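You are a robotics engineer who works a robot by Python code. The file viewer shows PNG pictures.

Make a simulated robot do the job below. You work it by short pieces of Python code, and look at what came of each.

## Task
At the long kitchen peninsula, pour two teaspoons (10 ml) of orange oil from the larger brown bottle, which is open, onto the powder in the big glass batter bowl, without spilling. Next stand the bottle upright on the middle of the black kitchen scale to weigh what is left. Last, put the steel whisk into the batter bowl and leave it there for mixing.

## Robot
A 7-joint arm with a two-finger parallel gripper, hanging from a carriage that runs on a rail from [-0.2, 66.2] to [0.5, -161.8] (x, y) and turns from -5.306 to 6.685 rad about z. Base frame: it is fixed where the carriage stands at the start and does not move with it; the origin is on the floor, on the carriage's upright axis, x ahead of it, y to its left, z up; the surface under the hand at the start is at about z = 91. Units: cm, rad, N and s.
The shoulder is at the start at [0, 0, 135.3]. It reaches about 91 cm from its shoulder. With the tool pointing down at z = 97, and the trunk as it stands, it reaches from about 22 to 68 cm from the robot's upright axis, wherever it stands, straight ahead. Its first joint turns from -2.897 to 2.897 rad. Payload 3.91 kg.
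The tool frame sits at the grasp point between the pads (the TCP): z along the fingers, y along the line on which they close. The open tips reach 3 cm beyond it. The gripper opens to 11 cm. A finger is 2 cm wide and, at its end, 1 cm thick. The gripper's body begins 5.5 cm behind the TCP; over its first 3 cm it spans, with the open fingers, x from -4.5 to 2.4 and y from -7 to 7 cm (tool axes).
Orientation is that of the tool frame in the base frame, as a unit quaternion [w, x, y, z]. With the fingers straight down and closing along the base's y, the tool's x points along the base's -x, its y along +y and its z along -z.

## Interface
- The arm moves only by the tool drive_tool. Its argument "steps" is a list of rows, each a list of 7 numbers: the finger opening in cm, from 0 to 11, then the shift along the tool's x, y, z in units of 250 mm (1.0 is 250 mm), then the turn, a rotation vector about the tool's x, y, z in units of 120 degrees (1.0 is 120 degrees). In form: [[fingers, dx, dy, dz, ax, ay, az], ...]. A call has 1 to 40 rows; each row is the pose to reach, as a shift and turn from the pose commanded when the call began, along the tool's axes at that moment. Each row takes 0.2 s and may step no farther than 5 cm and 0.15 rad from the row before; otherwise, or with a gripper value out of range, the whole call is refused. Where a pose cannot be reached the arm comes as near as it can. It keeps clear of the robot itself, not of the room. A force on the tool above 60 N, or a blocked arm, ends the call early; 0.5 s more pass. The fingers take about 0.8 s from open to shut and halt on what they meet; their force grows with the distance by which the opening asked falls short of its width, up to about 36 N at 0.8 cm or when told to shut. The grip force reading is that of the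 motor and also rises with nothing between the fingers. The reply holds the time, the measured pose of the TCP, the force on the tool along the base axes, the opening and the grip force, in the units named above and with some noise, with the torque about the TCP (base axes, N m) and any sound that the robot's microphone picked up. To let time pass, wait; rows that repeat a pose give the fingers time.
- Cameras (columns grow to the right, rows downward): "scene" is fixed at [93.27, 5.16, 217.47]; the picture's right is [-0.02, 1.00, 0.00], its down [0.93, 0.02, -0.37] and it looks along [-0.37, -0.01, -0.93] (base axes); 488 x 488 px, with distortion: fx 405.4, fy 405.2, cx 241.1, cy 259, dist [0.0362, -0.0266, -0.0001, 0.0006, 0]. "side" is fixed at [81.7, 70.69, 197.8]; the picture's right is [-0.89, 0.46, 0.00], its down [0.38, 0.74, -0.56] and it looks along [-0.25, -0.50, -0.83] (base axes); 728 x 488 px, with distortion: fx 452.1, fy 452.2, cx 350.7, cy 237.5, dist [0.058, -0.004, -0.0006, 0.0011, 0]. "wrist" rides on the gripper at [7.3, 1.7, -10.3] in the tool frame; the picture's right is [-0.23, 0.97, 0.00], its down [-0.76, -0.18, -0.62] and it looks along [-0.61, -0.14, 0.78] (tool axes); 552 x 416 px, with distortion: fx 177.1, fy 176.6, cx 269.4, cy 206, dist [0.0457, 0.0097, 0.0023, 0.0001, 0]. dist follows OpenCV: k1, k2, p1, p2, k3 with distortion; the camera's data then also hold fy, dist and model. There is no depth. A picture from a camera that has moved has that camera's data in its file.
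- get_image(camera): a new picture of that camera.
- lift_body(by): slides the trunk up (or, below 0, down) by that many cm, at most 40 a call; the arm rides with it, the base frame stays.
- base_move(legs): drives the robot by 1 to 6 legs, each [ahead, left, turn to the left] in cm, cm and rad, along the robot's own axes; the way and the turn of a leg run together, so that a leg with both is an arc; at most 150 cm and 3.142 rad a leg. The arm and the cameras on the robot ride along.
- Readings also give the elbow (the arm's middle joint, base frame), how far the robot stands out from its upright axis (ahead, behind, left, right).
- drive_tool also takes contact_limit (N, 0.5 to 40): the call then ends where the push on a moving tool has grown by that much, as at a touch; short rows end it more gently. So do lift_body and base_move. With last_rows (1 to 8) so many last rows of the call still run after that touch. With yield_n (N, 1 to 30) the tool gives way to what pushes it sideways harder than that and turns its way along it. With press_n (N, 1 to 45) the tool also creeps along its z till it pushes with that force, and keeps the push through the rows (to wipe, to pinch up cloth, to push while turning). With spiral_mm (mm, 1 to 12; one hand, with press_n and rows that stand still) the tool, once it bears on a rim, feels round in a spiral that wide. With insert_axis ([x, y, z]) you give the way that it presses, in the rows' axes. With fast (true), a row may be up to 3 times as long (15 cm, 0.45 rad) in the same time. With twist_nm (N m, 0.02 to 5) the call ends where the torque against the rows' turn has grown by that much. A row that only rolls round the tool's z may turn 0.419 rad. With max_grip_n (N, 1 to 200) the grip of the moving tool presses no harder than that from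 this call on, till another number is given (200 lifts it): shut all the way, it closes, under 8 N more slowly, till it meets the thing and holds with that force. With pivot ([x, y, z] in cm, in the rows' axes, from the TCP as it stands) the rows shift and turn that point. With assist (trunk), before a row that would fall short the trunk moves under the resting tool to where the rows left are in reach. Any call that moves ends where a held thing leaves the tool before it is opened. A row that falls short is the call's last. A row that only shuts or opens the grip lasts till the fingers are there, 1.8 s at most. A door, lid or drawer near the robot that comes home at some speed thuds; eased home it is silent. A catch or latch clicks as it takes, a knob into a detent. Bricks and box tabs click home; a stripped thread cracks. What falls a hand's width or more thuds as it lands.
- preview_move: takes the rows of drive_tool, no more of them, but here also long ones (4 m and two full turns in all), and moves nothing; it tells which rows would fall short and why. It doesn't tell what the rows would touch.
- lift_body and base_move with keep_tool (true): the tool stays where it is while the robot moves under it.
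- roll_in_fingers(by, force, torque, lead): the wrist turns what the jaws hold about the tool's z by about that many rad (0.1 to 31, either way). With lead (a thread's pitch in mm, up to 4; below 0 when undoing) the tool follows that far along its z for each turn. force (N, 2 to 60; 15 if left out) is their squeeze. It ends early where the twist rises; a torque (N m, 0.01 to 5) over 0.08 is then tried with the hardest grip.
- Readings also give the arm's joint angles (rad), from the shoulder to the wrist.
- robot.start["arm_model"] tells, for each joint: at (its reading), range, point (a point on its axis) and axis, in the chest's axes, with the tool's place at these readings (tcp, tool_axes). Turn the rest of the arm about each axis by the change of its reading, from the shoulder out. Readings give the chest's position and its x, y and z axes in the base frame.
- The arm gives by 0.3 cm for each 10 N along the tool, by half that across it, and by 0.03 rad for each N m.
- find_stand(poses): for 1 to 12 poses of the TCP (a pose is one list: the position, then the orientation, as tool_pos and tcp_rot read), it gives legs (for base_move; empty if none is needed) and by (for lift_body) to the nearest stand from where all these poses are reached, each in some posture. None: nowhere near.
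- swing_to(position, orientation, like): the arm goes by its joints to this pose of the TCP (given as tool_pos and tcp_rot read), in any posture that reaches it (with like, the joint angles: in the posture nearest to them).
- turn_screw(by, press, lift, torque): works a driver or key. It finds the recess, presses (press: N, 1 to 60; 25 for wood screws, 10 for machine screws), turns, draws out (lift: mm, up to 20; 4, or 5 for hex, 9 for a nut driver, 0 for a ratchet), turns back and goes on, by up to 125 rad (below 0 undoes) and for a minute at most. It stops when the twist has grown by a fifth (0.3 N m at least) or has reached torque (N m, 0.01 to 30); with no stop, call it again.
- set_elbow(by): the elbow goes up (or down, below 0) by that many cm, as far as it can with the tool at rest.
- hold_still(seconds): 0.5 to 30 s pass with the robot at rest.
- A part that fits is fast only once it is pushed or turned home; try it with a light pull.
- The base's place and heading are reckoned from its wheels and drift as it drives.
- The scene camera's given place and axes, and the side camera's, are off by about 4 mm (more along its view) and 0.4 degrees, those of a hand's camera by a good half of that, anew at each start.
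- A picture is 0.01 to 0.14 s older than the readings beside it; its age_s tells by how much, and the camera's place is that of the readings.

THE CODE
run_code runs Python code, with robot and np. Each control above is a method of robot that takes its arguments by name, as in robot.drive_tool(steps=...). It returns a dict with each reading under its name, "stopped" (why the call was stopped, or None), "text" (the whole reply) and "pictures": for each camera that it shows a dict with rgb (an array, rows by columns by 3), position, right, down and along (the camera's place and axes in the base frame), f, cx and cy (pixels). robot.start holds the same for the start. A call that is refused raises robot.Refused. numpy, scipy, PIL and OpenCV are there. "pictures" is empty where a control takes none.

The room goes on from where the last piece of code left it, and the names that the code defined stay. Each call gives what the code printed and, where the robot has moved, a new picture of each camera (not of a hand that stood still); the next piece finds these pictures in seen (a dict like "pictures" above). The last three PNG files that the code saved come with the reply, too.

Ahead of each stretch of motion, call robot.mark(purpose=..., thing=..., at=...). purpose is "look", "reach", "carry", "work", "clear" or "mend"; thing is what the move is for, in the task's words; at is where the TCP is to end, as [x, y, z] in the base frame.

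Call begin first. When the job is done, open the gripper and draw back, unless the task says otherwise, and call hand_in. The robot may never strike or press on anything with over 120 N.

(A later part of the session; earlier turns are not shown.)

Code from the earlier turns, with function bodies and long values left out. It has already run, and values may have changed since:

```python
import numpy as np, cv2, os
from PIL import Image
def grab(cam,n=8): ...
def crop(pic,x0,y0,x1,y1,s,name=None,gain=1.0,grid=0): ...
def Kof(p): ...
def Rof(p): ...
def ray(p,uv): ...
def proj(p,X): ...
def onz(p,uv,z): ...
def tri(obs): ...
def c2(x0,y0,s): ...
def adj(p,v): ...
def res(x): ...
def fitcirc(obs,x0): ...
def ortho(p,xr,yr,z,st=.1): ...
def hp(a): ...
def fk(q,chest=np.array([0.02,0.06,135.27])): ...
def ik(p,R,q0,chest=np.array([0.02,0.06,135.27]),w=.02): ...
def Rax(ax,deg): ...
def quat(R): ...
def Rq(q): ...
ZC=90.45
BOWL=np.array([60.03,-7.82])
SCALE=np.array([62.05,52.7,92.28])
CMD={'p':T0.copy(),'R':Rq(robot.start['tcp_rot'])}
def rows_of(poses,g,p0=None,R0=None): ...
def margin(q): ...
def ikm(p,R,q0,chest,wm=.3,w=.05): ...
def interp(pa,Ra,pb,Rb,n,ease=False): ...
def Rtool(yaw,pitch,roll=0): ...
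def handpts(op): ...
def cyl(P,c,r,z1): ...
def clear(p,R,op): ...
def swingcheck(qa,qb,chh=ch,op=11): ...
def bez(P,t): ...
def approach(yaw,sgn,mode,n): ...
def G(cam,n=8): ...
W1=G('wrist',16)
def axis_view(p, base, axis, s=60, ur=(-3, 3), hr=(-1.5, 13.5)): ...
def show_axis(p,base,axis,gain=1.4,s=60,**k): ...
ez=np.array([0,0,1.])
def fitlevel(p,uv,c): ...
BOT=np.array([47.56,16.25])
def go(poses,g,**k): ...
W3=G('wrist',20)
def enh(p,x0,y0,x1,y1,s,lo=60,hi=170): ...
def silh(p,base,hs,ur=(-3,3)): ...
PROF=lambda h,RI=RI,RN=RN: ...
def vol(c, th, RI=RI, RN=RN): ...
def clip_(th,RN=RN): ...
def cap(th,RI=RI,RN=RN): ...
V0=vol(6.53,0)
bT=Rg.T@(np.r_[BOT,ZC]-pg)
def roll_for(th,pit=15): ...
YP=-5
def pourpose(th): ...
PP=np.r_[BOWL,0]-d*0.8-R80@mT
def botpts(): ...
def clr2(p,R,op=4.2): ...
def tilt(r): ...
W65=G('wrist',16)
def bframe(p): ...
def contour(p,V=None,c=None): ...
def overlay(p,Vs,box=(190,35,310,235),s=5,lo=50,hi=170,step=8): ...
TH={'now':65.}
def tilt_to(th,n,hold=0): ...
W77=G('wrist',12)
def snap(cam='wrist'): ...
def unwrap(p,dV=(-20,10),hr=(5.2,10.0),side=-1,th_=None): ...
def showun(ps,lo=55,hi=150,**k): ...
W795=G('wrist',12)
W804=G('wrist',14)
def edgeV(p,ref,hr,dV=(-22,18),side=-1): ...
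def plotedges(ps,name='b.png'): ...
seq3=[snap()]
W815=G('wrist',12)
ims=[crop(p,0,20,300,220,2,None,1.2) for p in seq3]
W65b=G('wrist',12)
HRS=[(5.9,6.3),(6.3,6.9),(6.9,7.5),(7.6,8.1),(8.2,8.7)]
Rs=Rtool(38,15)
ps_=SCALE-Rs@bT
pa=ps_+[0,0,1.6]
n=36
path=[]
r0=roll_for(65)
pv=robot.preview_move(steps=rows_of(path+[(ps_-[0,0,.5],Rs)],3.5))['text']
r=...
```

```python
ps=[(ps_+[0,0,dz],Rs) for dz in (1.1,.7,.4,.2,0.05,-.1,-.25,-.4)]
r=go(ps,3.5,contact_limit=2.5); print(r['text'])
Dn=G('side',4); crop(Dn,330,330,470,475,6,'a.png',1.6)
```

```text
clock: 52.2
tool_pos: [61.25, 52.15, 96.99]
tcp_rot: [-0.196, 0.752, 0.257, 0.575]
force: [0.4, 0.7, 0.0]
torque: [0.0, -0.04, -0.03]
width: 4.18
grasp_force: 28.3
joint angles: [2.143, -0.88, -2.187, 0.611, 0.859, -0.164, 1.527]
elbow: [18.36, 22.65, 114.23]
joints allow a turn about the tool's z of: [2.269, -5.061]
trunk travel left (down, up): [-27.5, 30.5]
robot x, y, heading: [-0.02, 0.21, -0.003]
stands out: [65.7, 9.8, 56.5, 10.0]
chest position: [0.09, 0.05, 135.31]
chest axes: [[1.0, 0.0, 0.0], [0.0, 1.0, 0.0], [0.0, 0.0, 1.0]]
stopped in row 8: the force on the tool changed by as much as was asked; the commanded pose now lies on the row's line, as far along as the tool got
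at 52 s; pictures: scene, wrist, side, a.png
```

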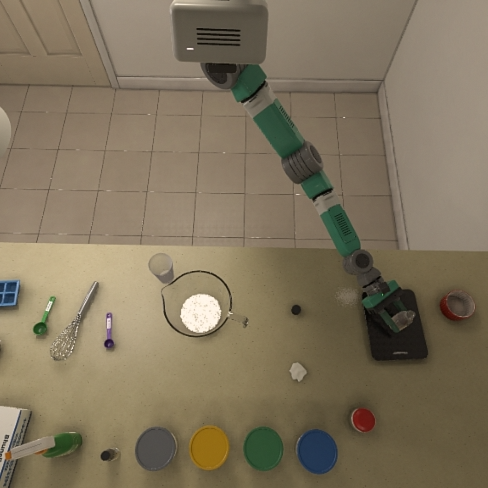

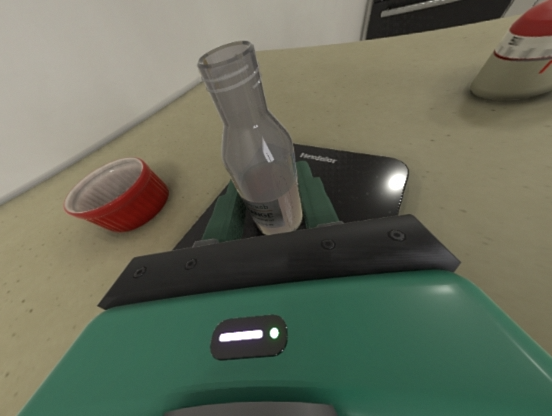

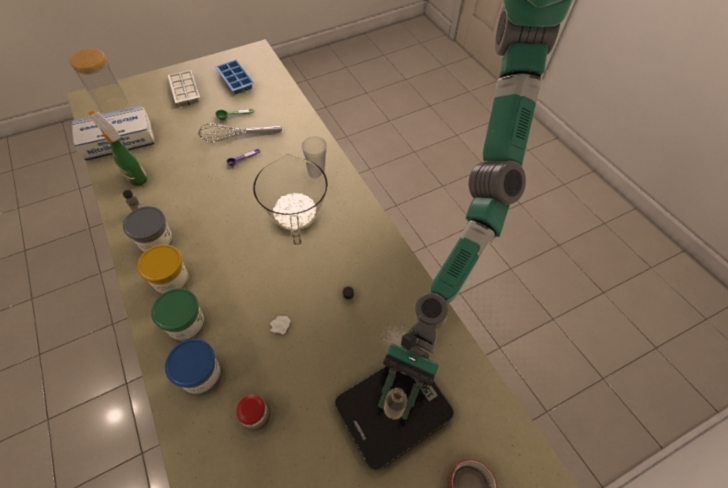

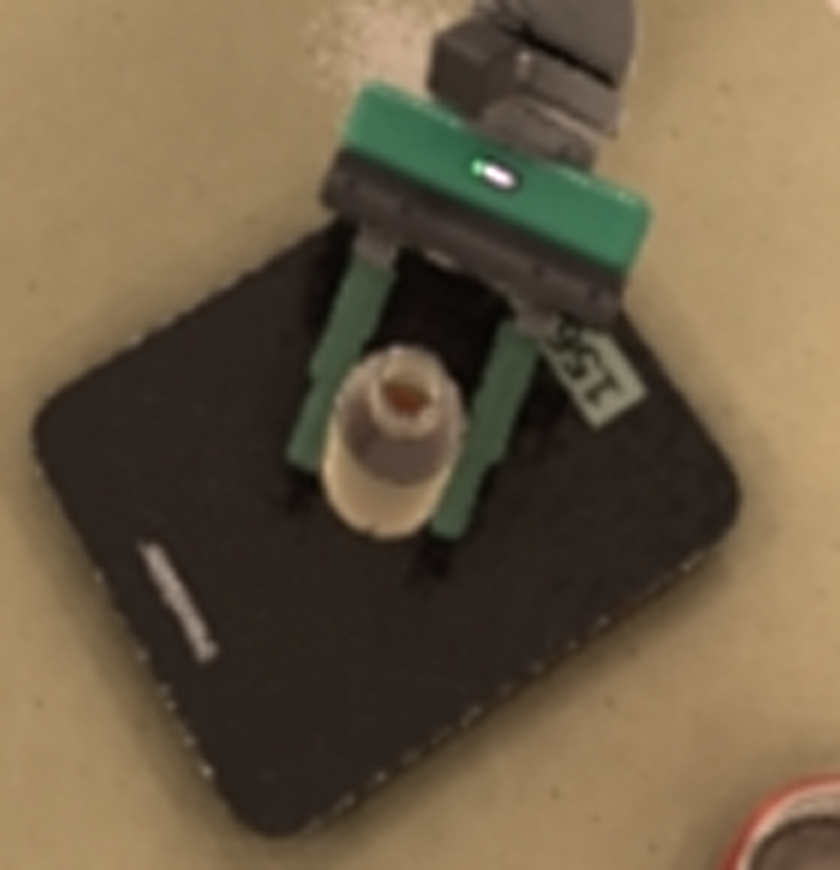

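```python
CMD['R']=Rs.copy(); CMD['p']=np.r_[ps_[:2],r['tool_pos'][2]]
WE=np.array([50.29,-42.5,91.45]); WTIP=np.array([75.43,-49.44,94.22]); wa=(WTIP-WE)/np.linalg.norm(WTIP-WE); wyaw=np.degrees(np.arctan2(wa[1],wa[0])); wel=np.degrees(np.arcsin(wa[2])); print(wyaw,wel)
def whisk_plan(pit,yawb,ang=36):
    Rw=Rtool(wyaw,pit); gp=WE+wa*3.3
    zt=ZC+.3+3*np.sin(np.radians(pit))+np.cos(np.radians(pit))
    # grasp point lies 2.2 cm along the fingers
    xo=(gp[2]-zt+2.2*np.sin(np.radians(pit)))/np.cos(np.radians(pit)); gT=np.array([xo,0,2.2]); pw=gp-Rw@gT
    Rb=Rtool(yawb,pit+ang+wel); ab=Rb@Rw.T@wa; hd=np.array([np.cos(np.radians(yawb)),np.sin(np.radians(yawb)),0])
    rimp=np.r_[BOWL,104.0]-hd*9.7+np.array([0,0,1.05/np.cos(np.radians(ang))])
    gb=rimp-ab*(5.6-3.3); return pw,Rw,gb-Rb@gT,Rb,gT
pz=CMD['p'].copy()
for pit in (35,45):
    pw,Rw,pb,Rb,gT=whisk_plan(pit,-15); print(pw,pb,gT)
    ch_=[(pz,Rs),(pz-Rs[:,2]*8,Rs),(np.array([46,30,110.]),Rtool(25,20)),(np.array([42,-5,114.]),Rtool(5,28)),(np.array([43,-33,109.]),Rtool(-12,pit)),(pw-Rw[:,2]*8,Rw),(pw,Rw),(pw+[0,0,14],Rw),(np.array([42,-12,112.]),Rtool(-15,pit+15)),(pb+[-3,0,4],Rb),(pb,Rb)]
    ps=[]
    for a,b in zip(ch_[:-1],ch_[1:]): ps+=interp(*a,*b,3)
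    print(pit,robot.preview_move(steps=rows_of(ps,6))['text'])
Image.fromarray(np.hstack([axis_view(p,np.r_[BOWL,ZC],ez,30,ur=(-12,12),hr=(-3,16))[0] for p in (W1,W3)]).clip(0,255).astype(np.uint8)).save('a.png')
```

```text
-15.432385144284426 6.062675721539361
[ 51.871 -42.936  93.29 ] [ 48.651  -4.771 108.857] [-0.28  0.    2.2 ]
35 every row is in reach
[ 52.17  -43.019  93.578] [ 49.06   -4.881 108.863] [-0.317  0.     2.2  ]
45 would fall short: row 24 (row 24: joint 6, 7 at its end (1 is at the shoulder); short by 3.8 cm and 0.035 rad; another posture of the arm reaches the last pose; with assist the robot looks for a place from which the rows are in reach)
at 52 s; pictures: scene, wrist, side, a.png
```

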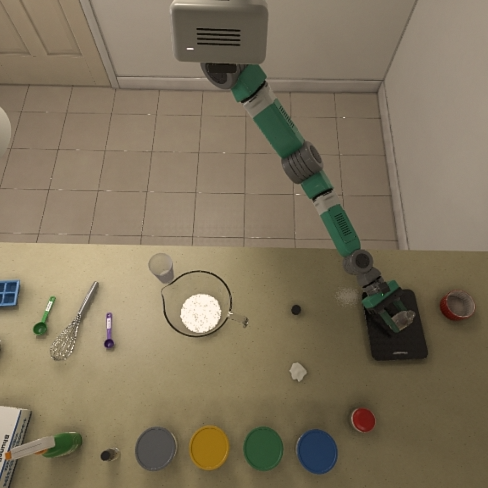

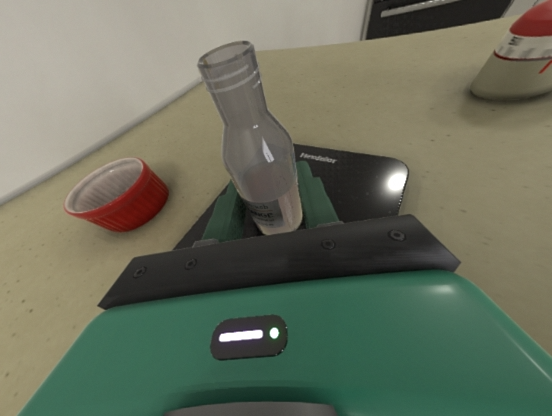

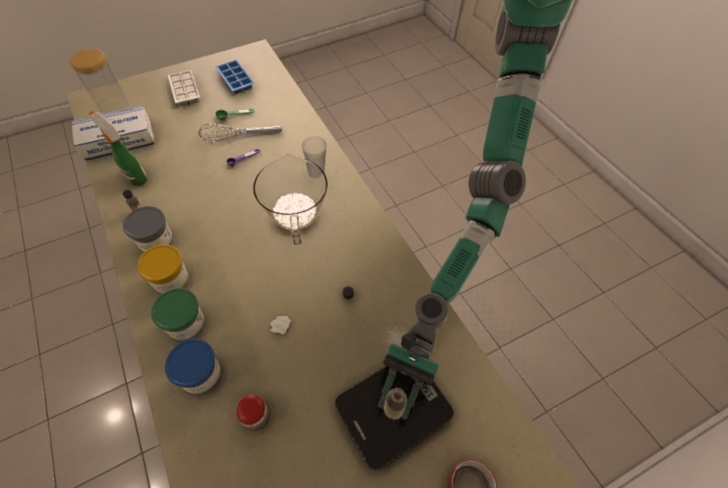

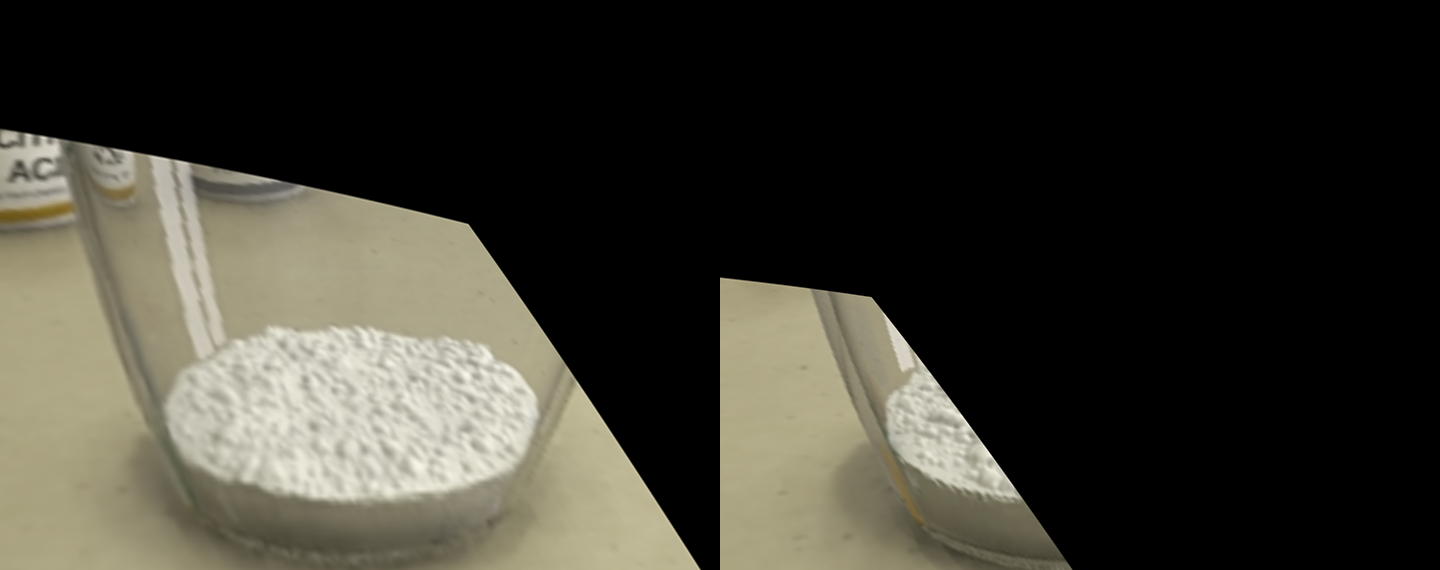

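```python
pr=pz-Rs[:,2]*9+[0,0,1.0]
robot.mark(purpose='clear',thing='larger brown bottle on the scale',at=[float(v) for v in pr])
ps=[(pz,Rs)]*2+interp(pz,Rs,pr,Rs,7,True); g=[5.5,7]+[7.5]*7
r=go(ps,g); print(r['text'])
Wn=G('wrist',8); Sn=G('scene',4); Dn=G('side',4)
crop(Dn,330,330,470,475,6,'a.png',1.6); crop(Wn,190,30,350,230,5,'b.png',1.4,10)
```

```text
clock: 54.9
tool_pos: [54.53, 46.83, 100.41]
tcp_rot: [-0.196, 0.752, 0.257, 0.575]
force: [0.2, -0.7, -0.2]
torque: [0.02, -0.02, -0.03]
width: 7.49
grasp_force: 0.1
joint angles: [1.658, -0.792, -1.728, 1.319, 0.346, -0.494, 1.936]
elbow: [5.9, 25.4, 111.05]
joints allow a turn about the tool's z of: [1.745, -5.76]
trunk travel left (down, up): [-27.5, 30.5]
robot x, y, heading: [-0.02, 0.21, -0.003]
stands out: [60.0, 9.4, 52.5, 9.4]
chest position: [0.1, 0.05, 135.36]
chest axes: [[1.0, 0.0, 0.0001], [0.0, 1.0, 0.0], [-0.0001, 0.0, 1.0]]
at 55 s; pictures: scene, wrist, side, a.png, b.png
```

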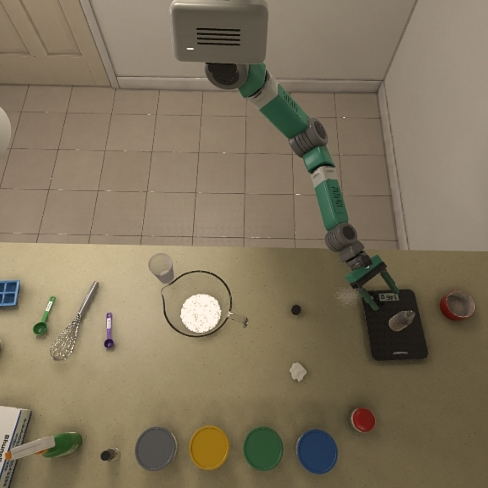

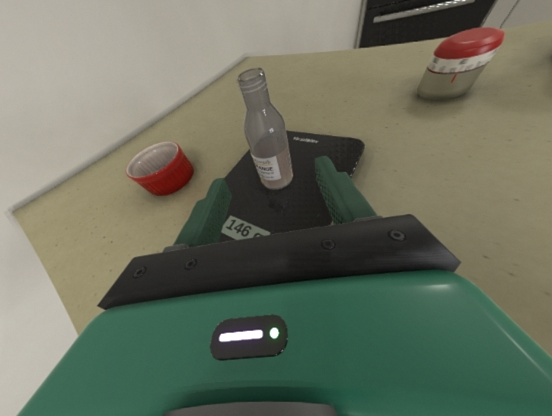

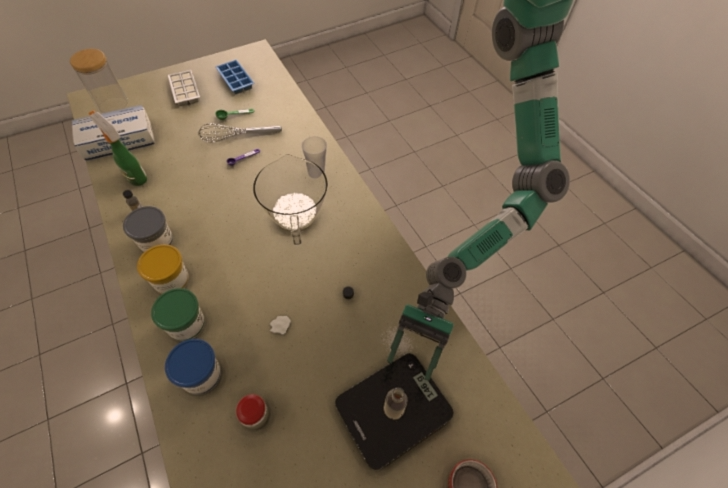

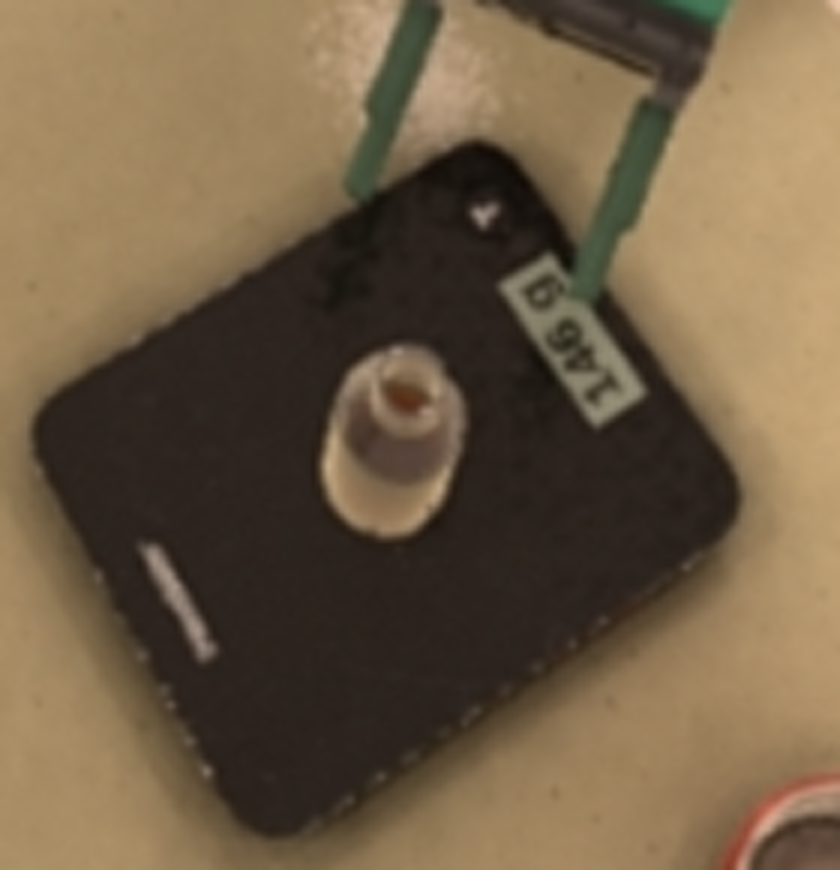

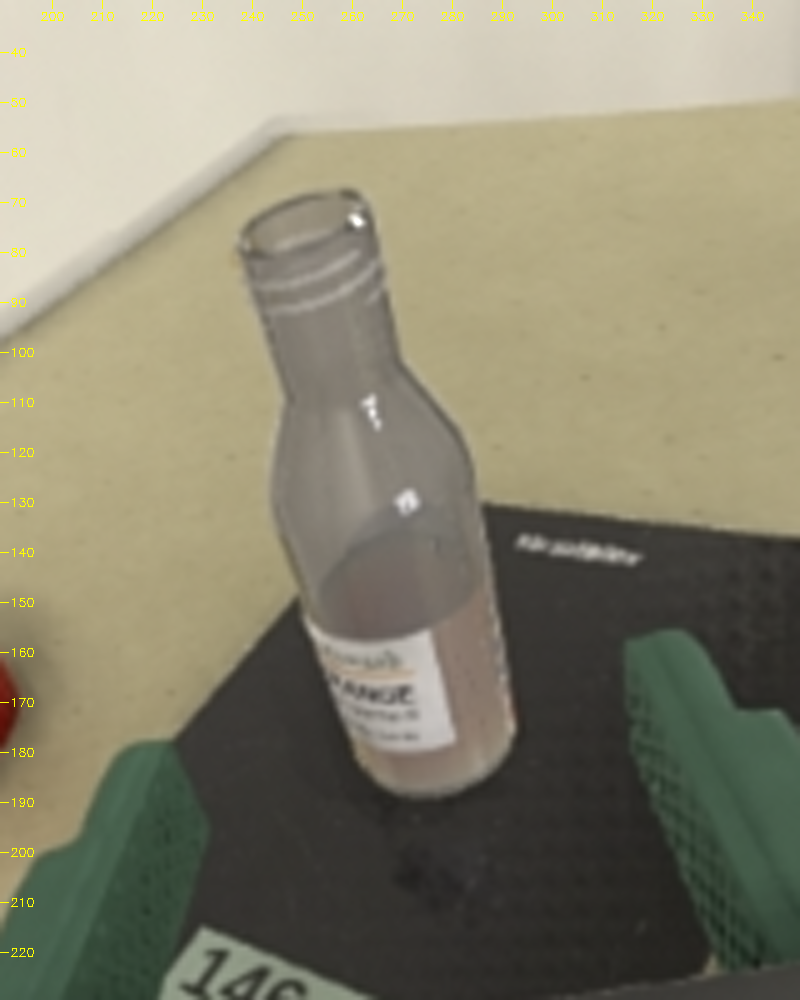

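```python
pw,Rw,pb,Rb,gT=whisk_plan(35,-15); ppw=pw-Rw[:,2]*6+[0,0,1.5]
n=34; path=[]
for t in np.arange(1,n+1)/n:
    s=t*t*(3-2*t)
    p=bez([pr,np.array([46,36,113.]),np.array([43,-2,118.]),np.array([42,-36,116.]),ppw],s)
    path.append((p,Rtool(38+(wyaw-38)*s,15+20*s)))
BOTs=BOT; BOT=SCALE[:2]
print([tuple(round(float(v)) for v in clear(p,R,7).values()) for p,R in path[::2]])
print(max(np.linalg.norm(a[0]-b[0]) for a,b in zip(path[:-1],path[1:])))
g=list(np.linspace(7.5,5,n))
pv=robot.preview_move(steps=rows_of(path+[(pw,Rw)],g+[5]))['text']; print(pv)
ok=min(min(clear(p,R,7).values()) for p,R in path)>2.5
if pv.startswith('every row') and ok:
    robot.mark(purpose='reach',thing='steel whisk',at=[float(v) for v in pw])
    r=go(path,g); print(r['text'])
    Ww=G('wrist',8)
    im=crop(Ww,190,60,350,240,5,None,1.1,10)
    for s in np.arange(0,26.1,2):
        uv=proj(Ww,WE+wa*s); cv2.circle(im,(int((uv[0]-190+.5)*5),int((uv[1]-60+.5)*5)),2,(255,0,0),-1)
    Image.fromarray(im).save('a.png')
```

```text
[(5, 32, 46, 7), (6, 32, 45, 8), (8, 32, 44, 10), (11, 30, 43, 12), (16, 27, 41, 15), (22, 22, 36, 17), (30, 17, 30, 19), (40, 11, 23, 21), (49, 8, 15, 21), (59, 8, 9, 21), (68, 8, 8, 20), (75, 11, 6, 18), (80, 15, 6, 15), (84, 18, 8, 12), (86, 19, 10, 9), (86, 20, 11, 7), (87, 21, 11, 5)]
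5.155057418069699
would fall short: row 25, 26, 27, 28, 29, 30, 31, 32, 33, 34, 35 (row 25: joint 1 at its end (1 is at the shoulder); short by 1.9 cm and 0.017 rad; another posture of the arm reaches the last pose; with assist the robot looks for a place from which the rows are in reach)
at 55 s; pictures: scene, wrist, side
```

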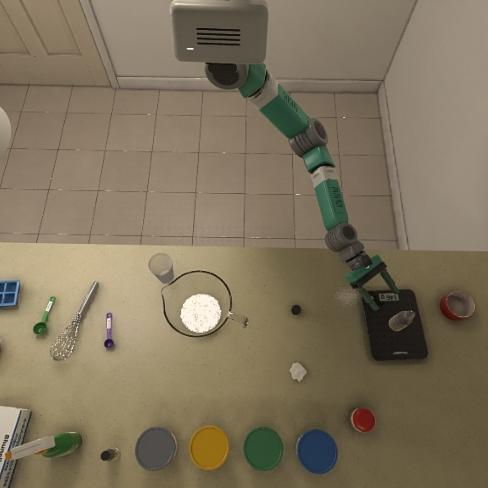

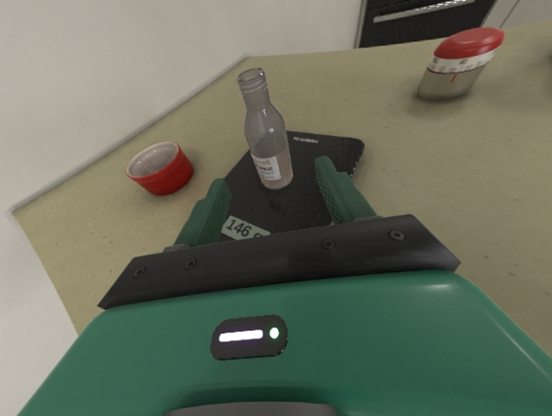

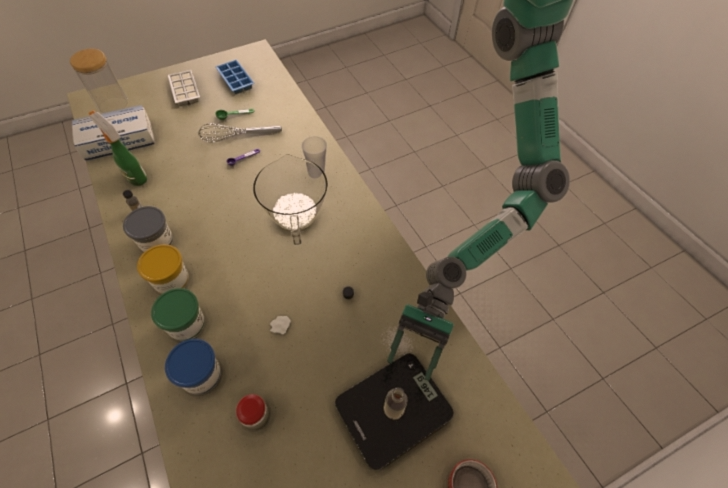

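```python
def to_whisk(p0,R0yaw,n=28):
    out=[]
    for t in np.arange(1,n+1)/n:
        s=t*t*(3-2*t)
        p=bez([p0,p0+[-8,-3,14],np.array([42,-12,117.]),np.array([42,-38,113.]),ppw],s)
        out.append((p,Rtool(R0yaw+(wyaw-R0yaw)*s,15+20*s)))
    return out
for dy in (26,31):
  for yb in (-15,10):
    pw,Rw,pb,Rb,gT=whisk_plan(35,yb)
    sh=np.array([0,dy,0.]); A=to_whisk(pr-sh,38,20)
    B=[(pw,Rw)]+interp(pw,Rw,pw+[0,0,14],Rw,3)+interp(pw+[0,0,14],Rw,np.array([43,pb[1]-6,112.]),Rtool(yb,50),7)+interp(np.array([43,pb[1]-6,112.]),Rtool(yb,50),pb,Rb,6)+[(pb-Rb[:,2]*6,Rb)]
    print(dy,yb,robot.preview_move(steps=rows_of([(p+sh,R) for p,R in A+B],5))['text'])
  print([tuple(round(float(v)) for v in clear(p,R,7).values())[1:] for p,R in [(pr-sh,Rs)]+A])
```

```text
26 -15 would fall short: row 37, 38 (row 37: joint 2, 7 at its end (1 is at the shoulder); short by 0.9 cm and 0.035 rad; another posture of the arm reaches the last pose; with assist the robot looks for a place from which the rows are in reach)
26 10 every row is in reach
[(10, 21, 7), (10, 21, 7), (10, 21, 9), (11, 22, 10), (10, 23, 12), (10, 22, 14), (9, 21, 17), (7, 18, 18), (6, 15, 20), (7, 12, 20), (8, 9, 20), (8, 8, 20), (10, 7, 19), (12, 6, 17), (15, 6, 15), (17, 8, 13), (19, 10, 11), (20, 10, 9), (21, 11, 7), (21, 11, 6), (21, 11, 5)]
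31 -15 would fall short: row 32, 33, 34, 35, 36, 37, 38 (row 32: joint 2, 7 at its end (1 is at the shoulder); short by 0.9 cm and 0.035 rad; another posture of the arm reaches the last pose; with assist the robot looks for a place from which the rows are in reach)
31 10 every row is in reach
[(6, 16, 7), (6, 16, 7), (6, 17, 9), (7, 18, 10), (7, 19, 12), (6, 18, 14), (6, 17, 17), (5, 15, 18), (6, 13, 20), (7, 11, 20), (8, 9, 20), (9, 8, 20), (10, 7, 19), (12, 6, 17), (15, 6, 15), (17, 8, 13), (19, 10, 11), (20, 10, 9), (21, 11, 7), (21, 11, 6), (21, 11, 5)]
at 55 s; pictures: scene, wrist, side
```

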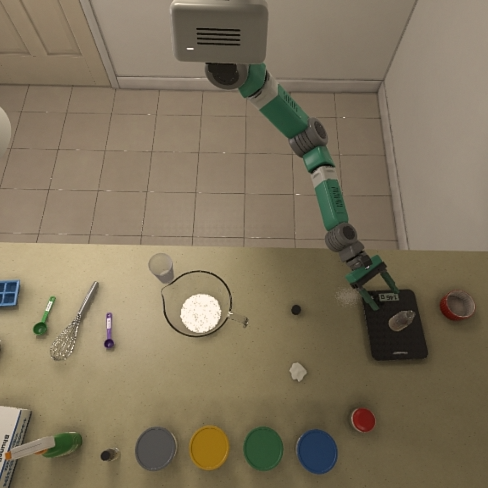

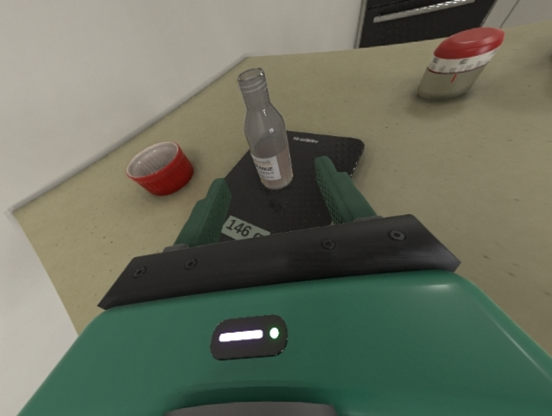

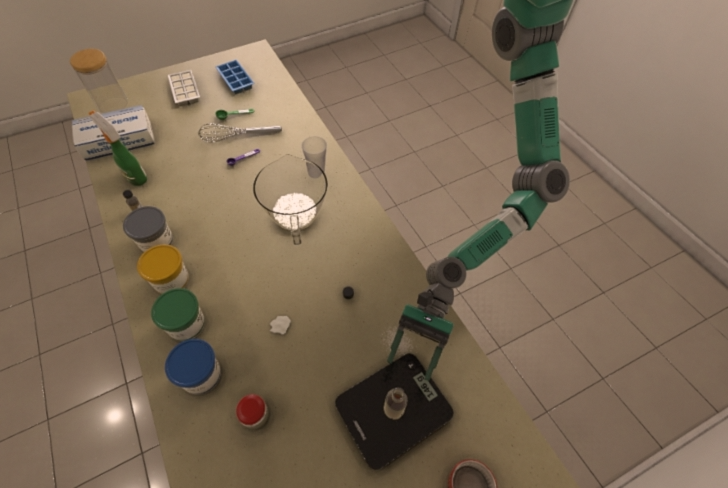

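```python
pw,Rw,pb,Rb,gT=whisk_plan(35,15)
robot.mark(purpose='reach',thing='steel whisk',at=[float(v) for v in pw])
r=robot.base_move(legs=[[0,-28,0]]); print(r['text'])
CMD['p']=np.array(r['tool_pos'],float); CMD['R']=Rq(r['tcp_rot'])
path=to_whisk(CMD['p'],38,26); g=list(np.linspace(7.5,5,26))
pv=robot.preview_move(steps=rows_of(path+[(pw,Rw)],g+[5]))['text']; print(pv)
ok=min(min(clear(p,R,7).values()) for p,R in path)>2.5
if pv.startswith('every row') and ok and r['stopped'] is None:
    r=go(path,g); print(r['text']); rw=r
    Ww=G('wrist',8)
    im=crop(Ww,190,60,350,240,5,None,1.1,10)
    for s in np.arange(0,26.1,2):
        uv=proj(Ww,WE+wa*s); cv2.circle(im,(int((uv[0]-190+.5)*5),int((uv[1]-60+.5)*5)),2,(255,0,0),-1)
    Image.fromarray(im).save('a.png')
```

```text
clock: 56.7
tool_pos: [54.64, 18.8, 100.37]
tcp_rot: [-0.196, 0.751, 0.259, 0.574]
force: [0.8, 0.0, 0.4]
torque: [0.03, 0.0, 0.05]
width: 7.49
grasp_force: 0.0
joint angles: [1.66, -0.791, -1.728, 1.319, 0.347, -0.496, 1.936]
elbow: [5.89, -2.66, 110.76]
trunk travel left (down, up): [-27.6, 30.4]
robot x, y, heading: [0.23, -27.83, -0.006]
stands out: [60.0, 9.4, 52.4, 9.4]
chest position: [-0.02, -27.99, 135.26]
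chest axes: [[1.0, 0.0001, 0.0], [-0.0001, 1.0, -0.0012], [0.0, 0.0012, 1.0]]
every row is in reach
clock: 62.4
tool_pos: [47.12, -41.47, 98.11]
tcp_rot: [0.062, 0.879, -0.118, 0.458]
force: [-0.3, 0.2, 0.3]
torque: [-0.01, 0.04, -0.02]
width: 5.05
grasp_force: 0.0
joint angles: [1.857, -0.595, -1.15, 2.11, 0.059, -1.045, 2.388]
elbow: [8.94, -10.85, 104.86]
joints allow a turn about the tool's z of: [1.222, -6.109]
trunk travel left (down, up): [-27.6, 30.4]
robot x, y, heading: [0.23, -27.83, -0.006]
stands out: [50.8, 9.4, 25.0, 18.2]
chest position: [-0.04, -27.72, 135.45]
chest axes: [[1.0, 0.0001, 0.0], [-0.0001, 1.0, 0.0001], [0.0, -0.0001, 1.0]]
at 62 s; pictures: scene, wrist, side, a.png
```

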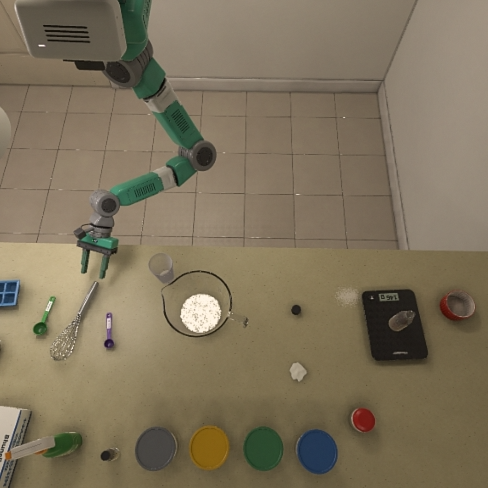

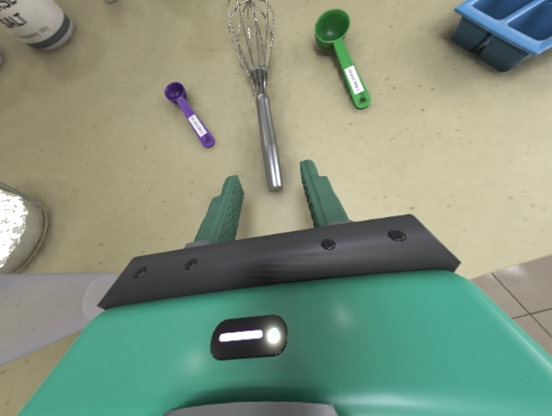

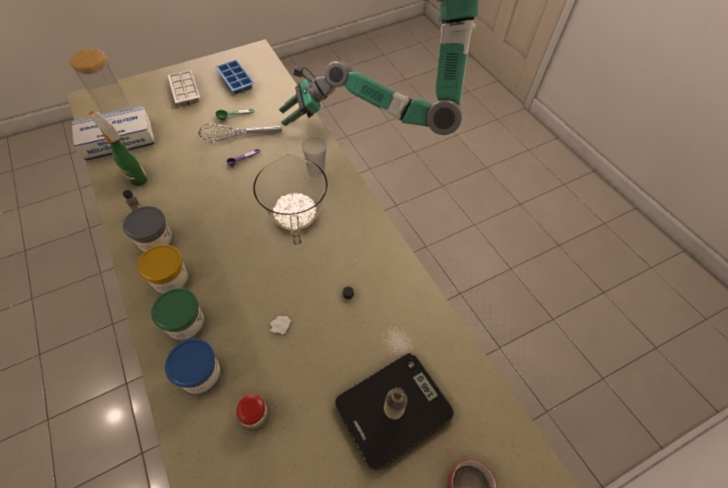

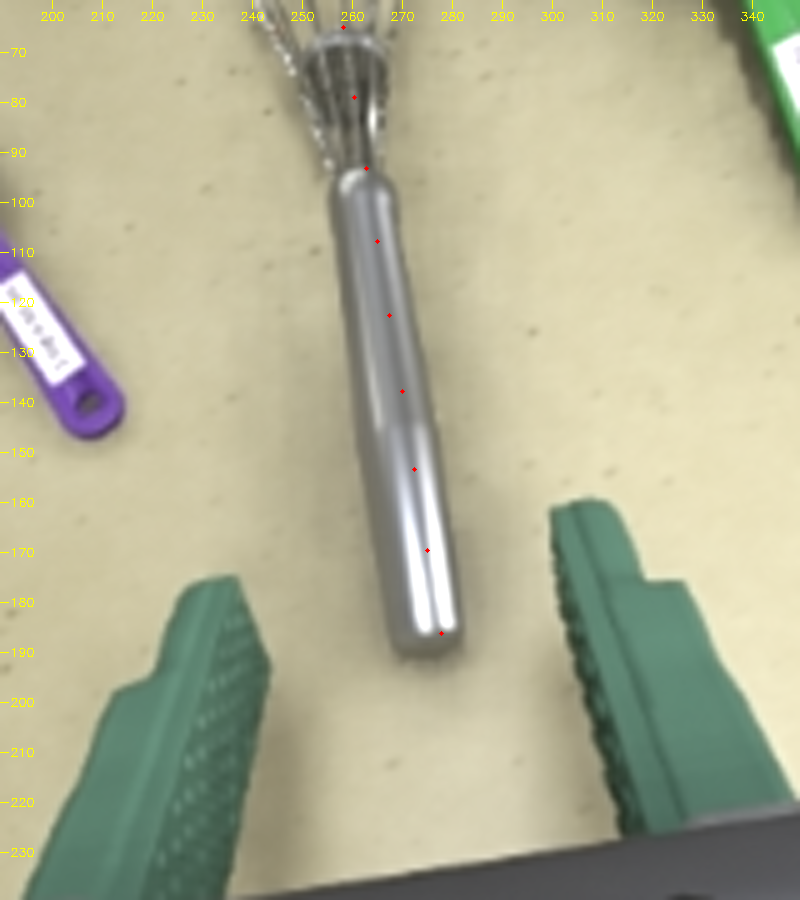

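```python
cq=c2(190,60,5)
im=crop(Ww,150,0,400,200,5,'a.png',1.0,10)
print('plab pred',proj(Ww,[63.589,-36.755,91.095]),'glab pred',proj(Ww,[58.421,-56.558,91.134]),'gbowl',proj(Ww,[65.85,-57.418,91.99]))
for (a,b,z) in [((390,630),(463,625),91.35),((360,430),(441,420),91.9),((332,210),(398,200),92.5)]:
    A=onz(Ww,cq(*a),z);B=onz(Ww,cq(*b),z); c=(A+B)/2; e=c-WE; lat=np.cross(wa,e)[2]; print(c,np.linalg.norm(A-B),'along',e@wa,'lat',lat)
print(onz(Ww,cq(428,660),90.6), Ww['position'])
```

```text
plab pred [201.871 124.504] glab pred [358.627  79.884] gbowl [336.635  29.996]
[ 50.626 -42.253  91.35 ] 1.666253252877354 along 0.24639099788382746 lat 0.32579179090609584
[ 55.365 -43.714  91.9  ] 1.9356560918393433 along 5.23350158391683 lat 0.1790712715187317
[ 61.048 -45.274  92.5  ] 1.6598362345652002 along 11.15689395926591 lat 0.1880116192593757
[ 50.196 -41.983  90.6  ] [ 42.421 -41.903 109.725]
at 62 s; pictures: a.png
```

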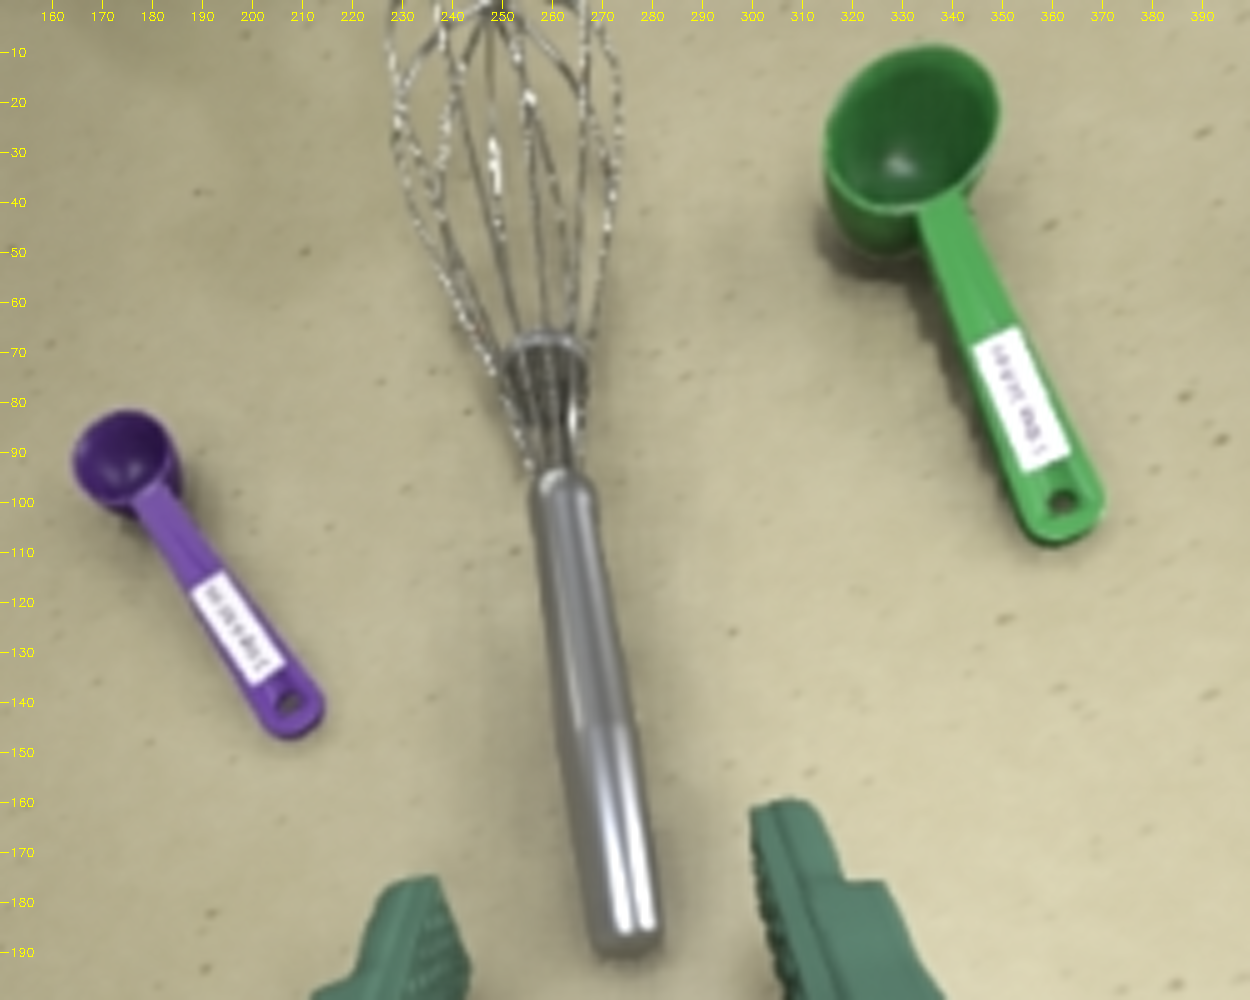

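```python
lat=np.array([-wa[1],wa[0],0]); lat/=np.linalg.norm(lat)
pw2=pw+lat*.12+np.r_[wa[:2],0]*.15+[0,0,-.05]
ps=interp(CMD['p'],CMD['R'],pw2,Rw,6,True); g=list(np.linspace(4.8,3.6,6))
ps+=[(pw2,Rw)]*3; g+=[2.4,0.9,0.9]
r=go(ps,g); print(r['text']); rg=r
Wg=G('wrist',6); crop(Wg,170,0,370,240,4,'a.png',1.0,10)
```

```text
clock: 64.7
tool_pos: [52.14, -42.66, 93.52]
tcp_rot: [0.062, 0.878, -0.118, 0.459]
force: [-3.1, 1.1, 10.1]
mean force: [-4.03, 1.14, 9.53]
torque: [0.0, -0.05, 0.0]
width: 1.67
grasp_force: 28.7
joint angles: [2.032, -0.527, -1.318, 1.859, 0.075, -0.899, 2.41]
elbow: [10.74, -14.08, 103.92]
joints allow a turn about the tool's z of: [1.396, -6.109]
trunk travel left (down, up): [-27.6, 30.4]
robot x, y, heading: [0.23, -27.83, -0.006]
stands out: [55.4, 9.5, 21.6, 19.4]
chest position: [-0.03, -27.72, 135.44]
chest axes: [[1.0, 0.0001, 0.0001], [-0.0001, 1.0, 0.0], [-0.0001, 0.0, 1.0]]
at 65 s; pictures: scene, wrist, side, a.png
```

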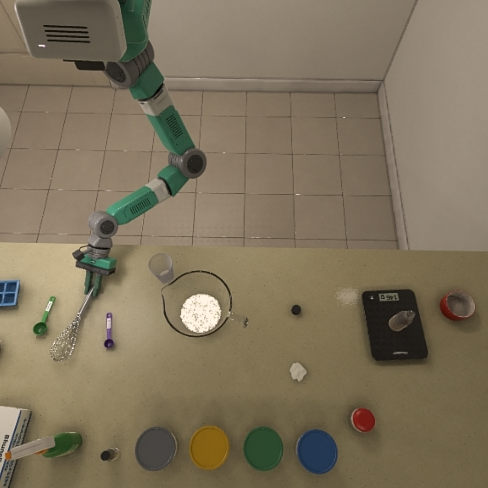

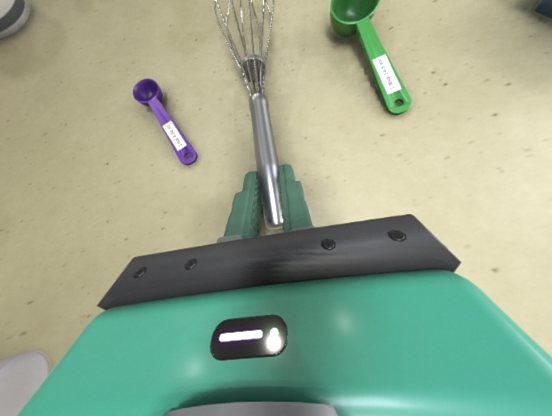

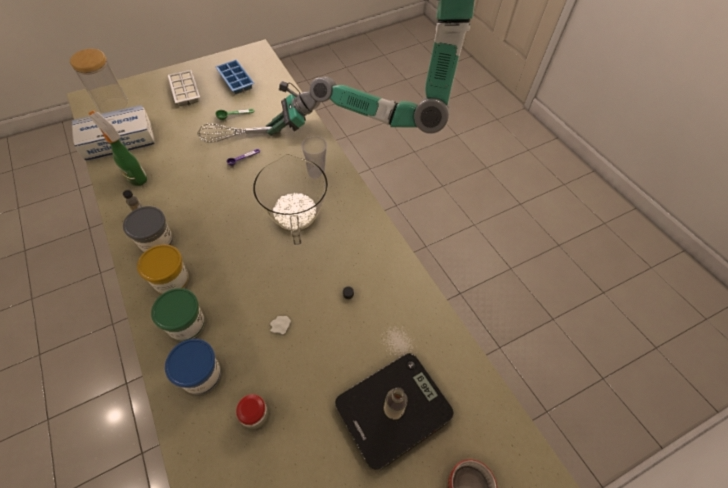

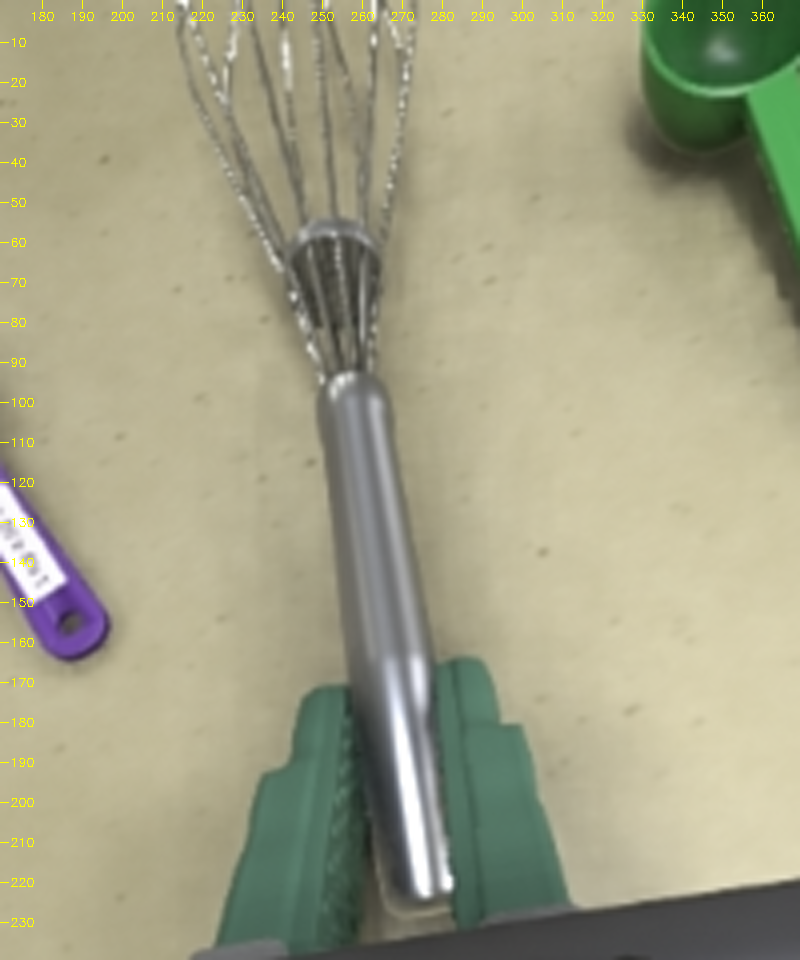

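```python
robot.mark(purpose='carry',thing='steel whisk, into the batter bowl',at=[float(v) for v in pb])
pl=pw2+[-1.5,1.5,16]
ps=[(bez([pw2,pw2+[0,0,9],pl],s),Rw) for s in [t*t*(3-2*t) for t in np.arange(1,11)/10]]+[(pl,Rw)]*2
r=go(ps,0.9); print(r['text']); rl=r
Wl=G('wrist',6); Sl=G('scene',6); Dl=G('side',6)
Image.fromarray(np.hstack([crop(Wg,190,0,330,240,4,None,1.0,10),crop(Wl,190,0,330,240,4,None,1.0,10)])).save('a.png')
crop(Sl,10,220,130,370,6,'b.png',1.1,10); crop(Dl,160,40,330,150,6,'c.png',1.1,10)
```

```text
clock: 67.2
tool_pos: [50.48, -41.1, 109.41]
tcp_rot: [0.062, 0.879, -0.119, 0.457]
force: [0.1, -0.6, -0.1]
mean force: [0.04, 0.06, -0.53]
torque: [0.04, 0.08, 0.02]
width: 1.66
grasp_force: 28.3
joint angles: [2.143, -0.681, -1.56, 2.21, -0.168, -1.299, 2.461]
elbow: [15.27, -10.96, 107.73]
joints allow a turn about the tool's z of: [1.047, -5.934]
trunk travel left (down, up): [-27.6, 30.4]
robot x, y, heading: [0.23, -27.83, -0.006]
stands out: [53.8, 9.8, 24.8, 17.9]
chest position: [-0.05, -27.72, 135.44]
chest axes: [[1.0, 0.0001, -0.0001], [-0.0001, 1.0, 0.0], [0.0001, 0.0, 1.0]]
at 67 s; pictures: scene, wrist, side, a.png, b.png, c.png
```

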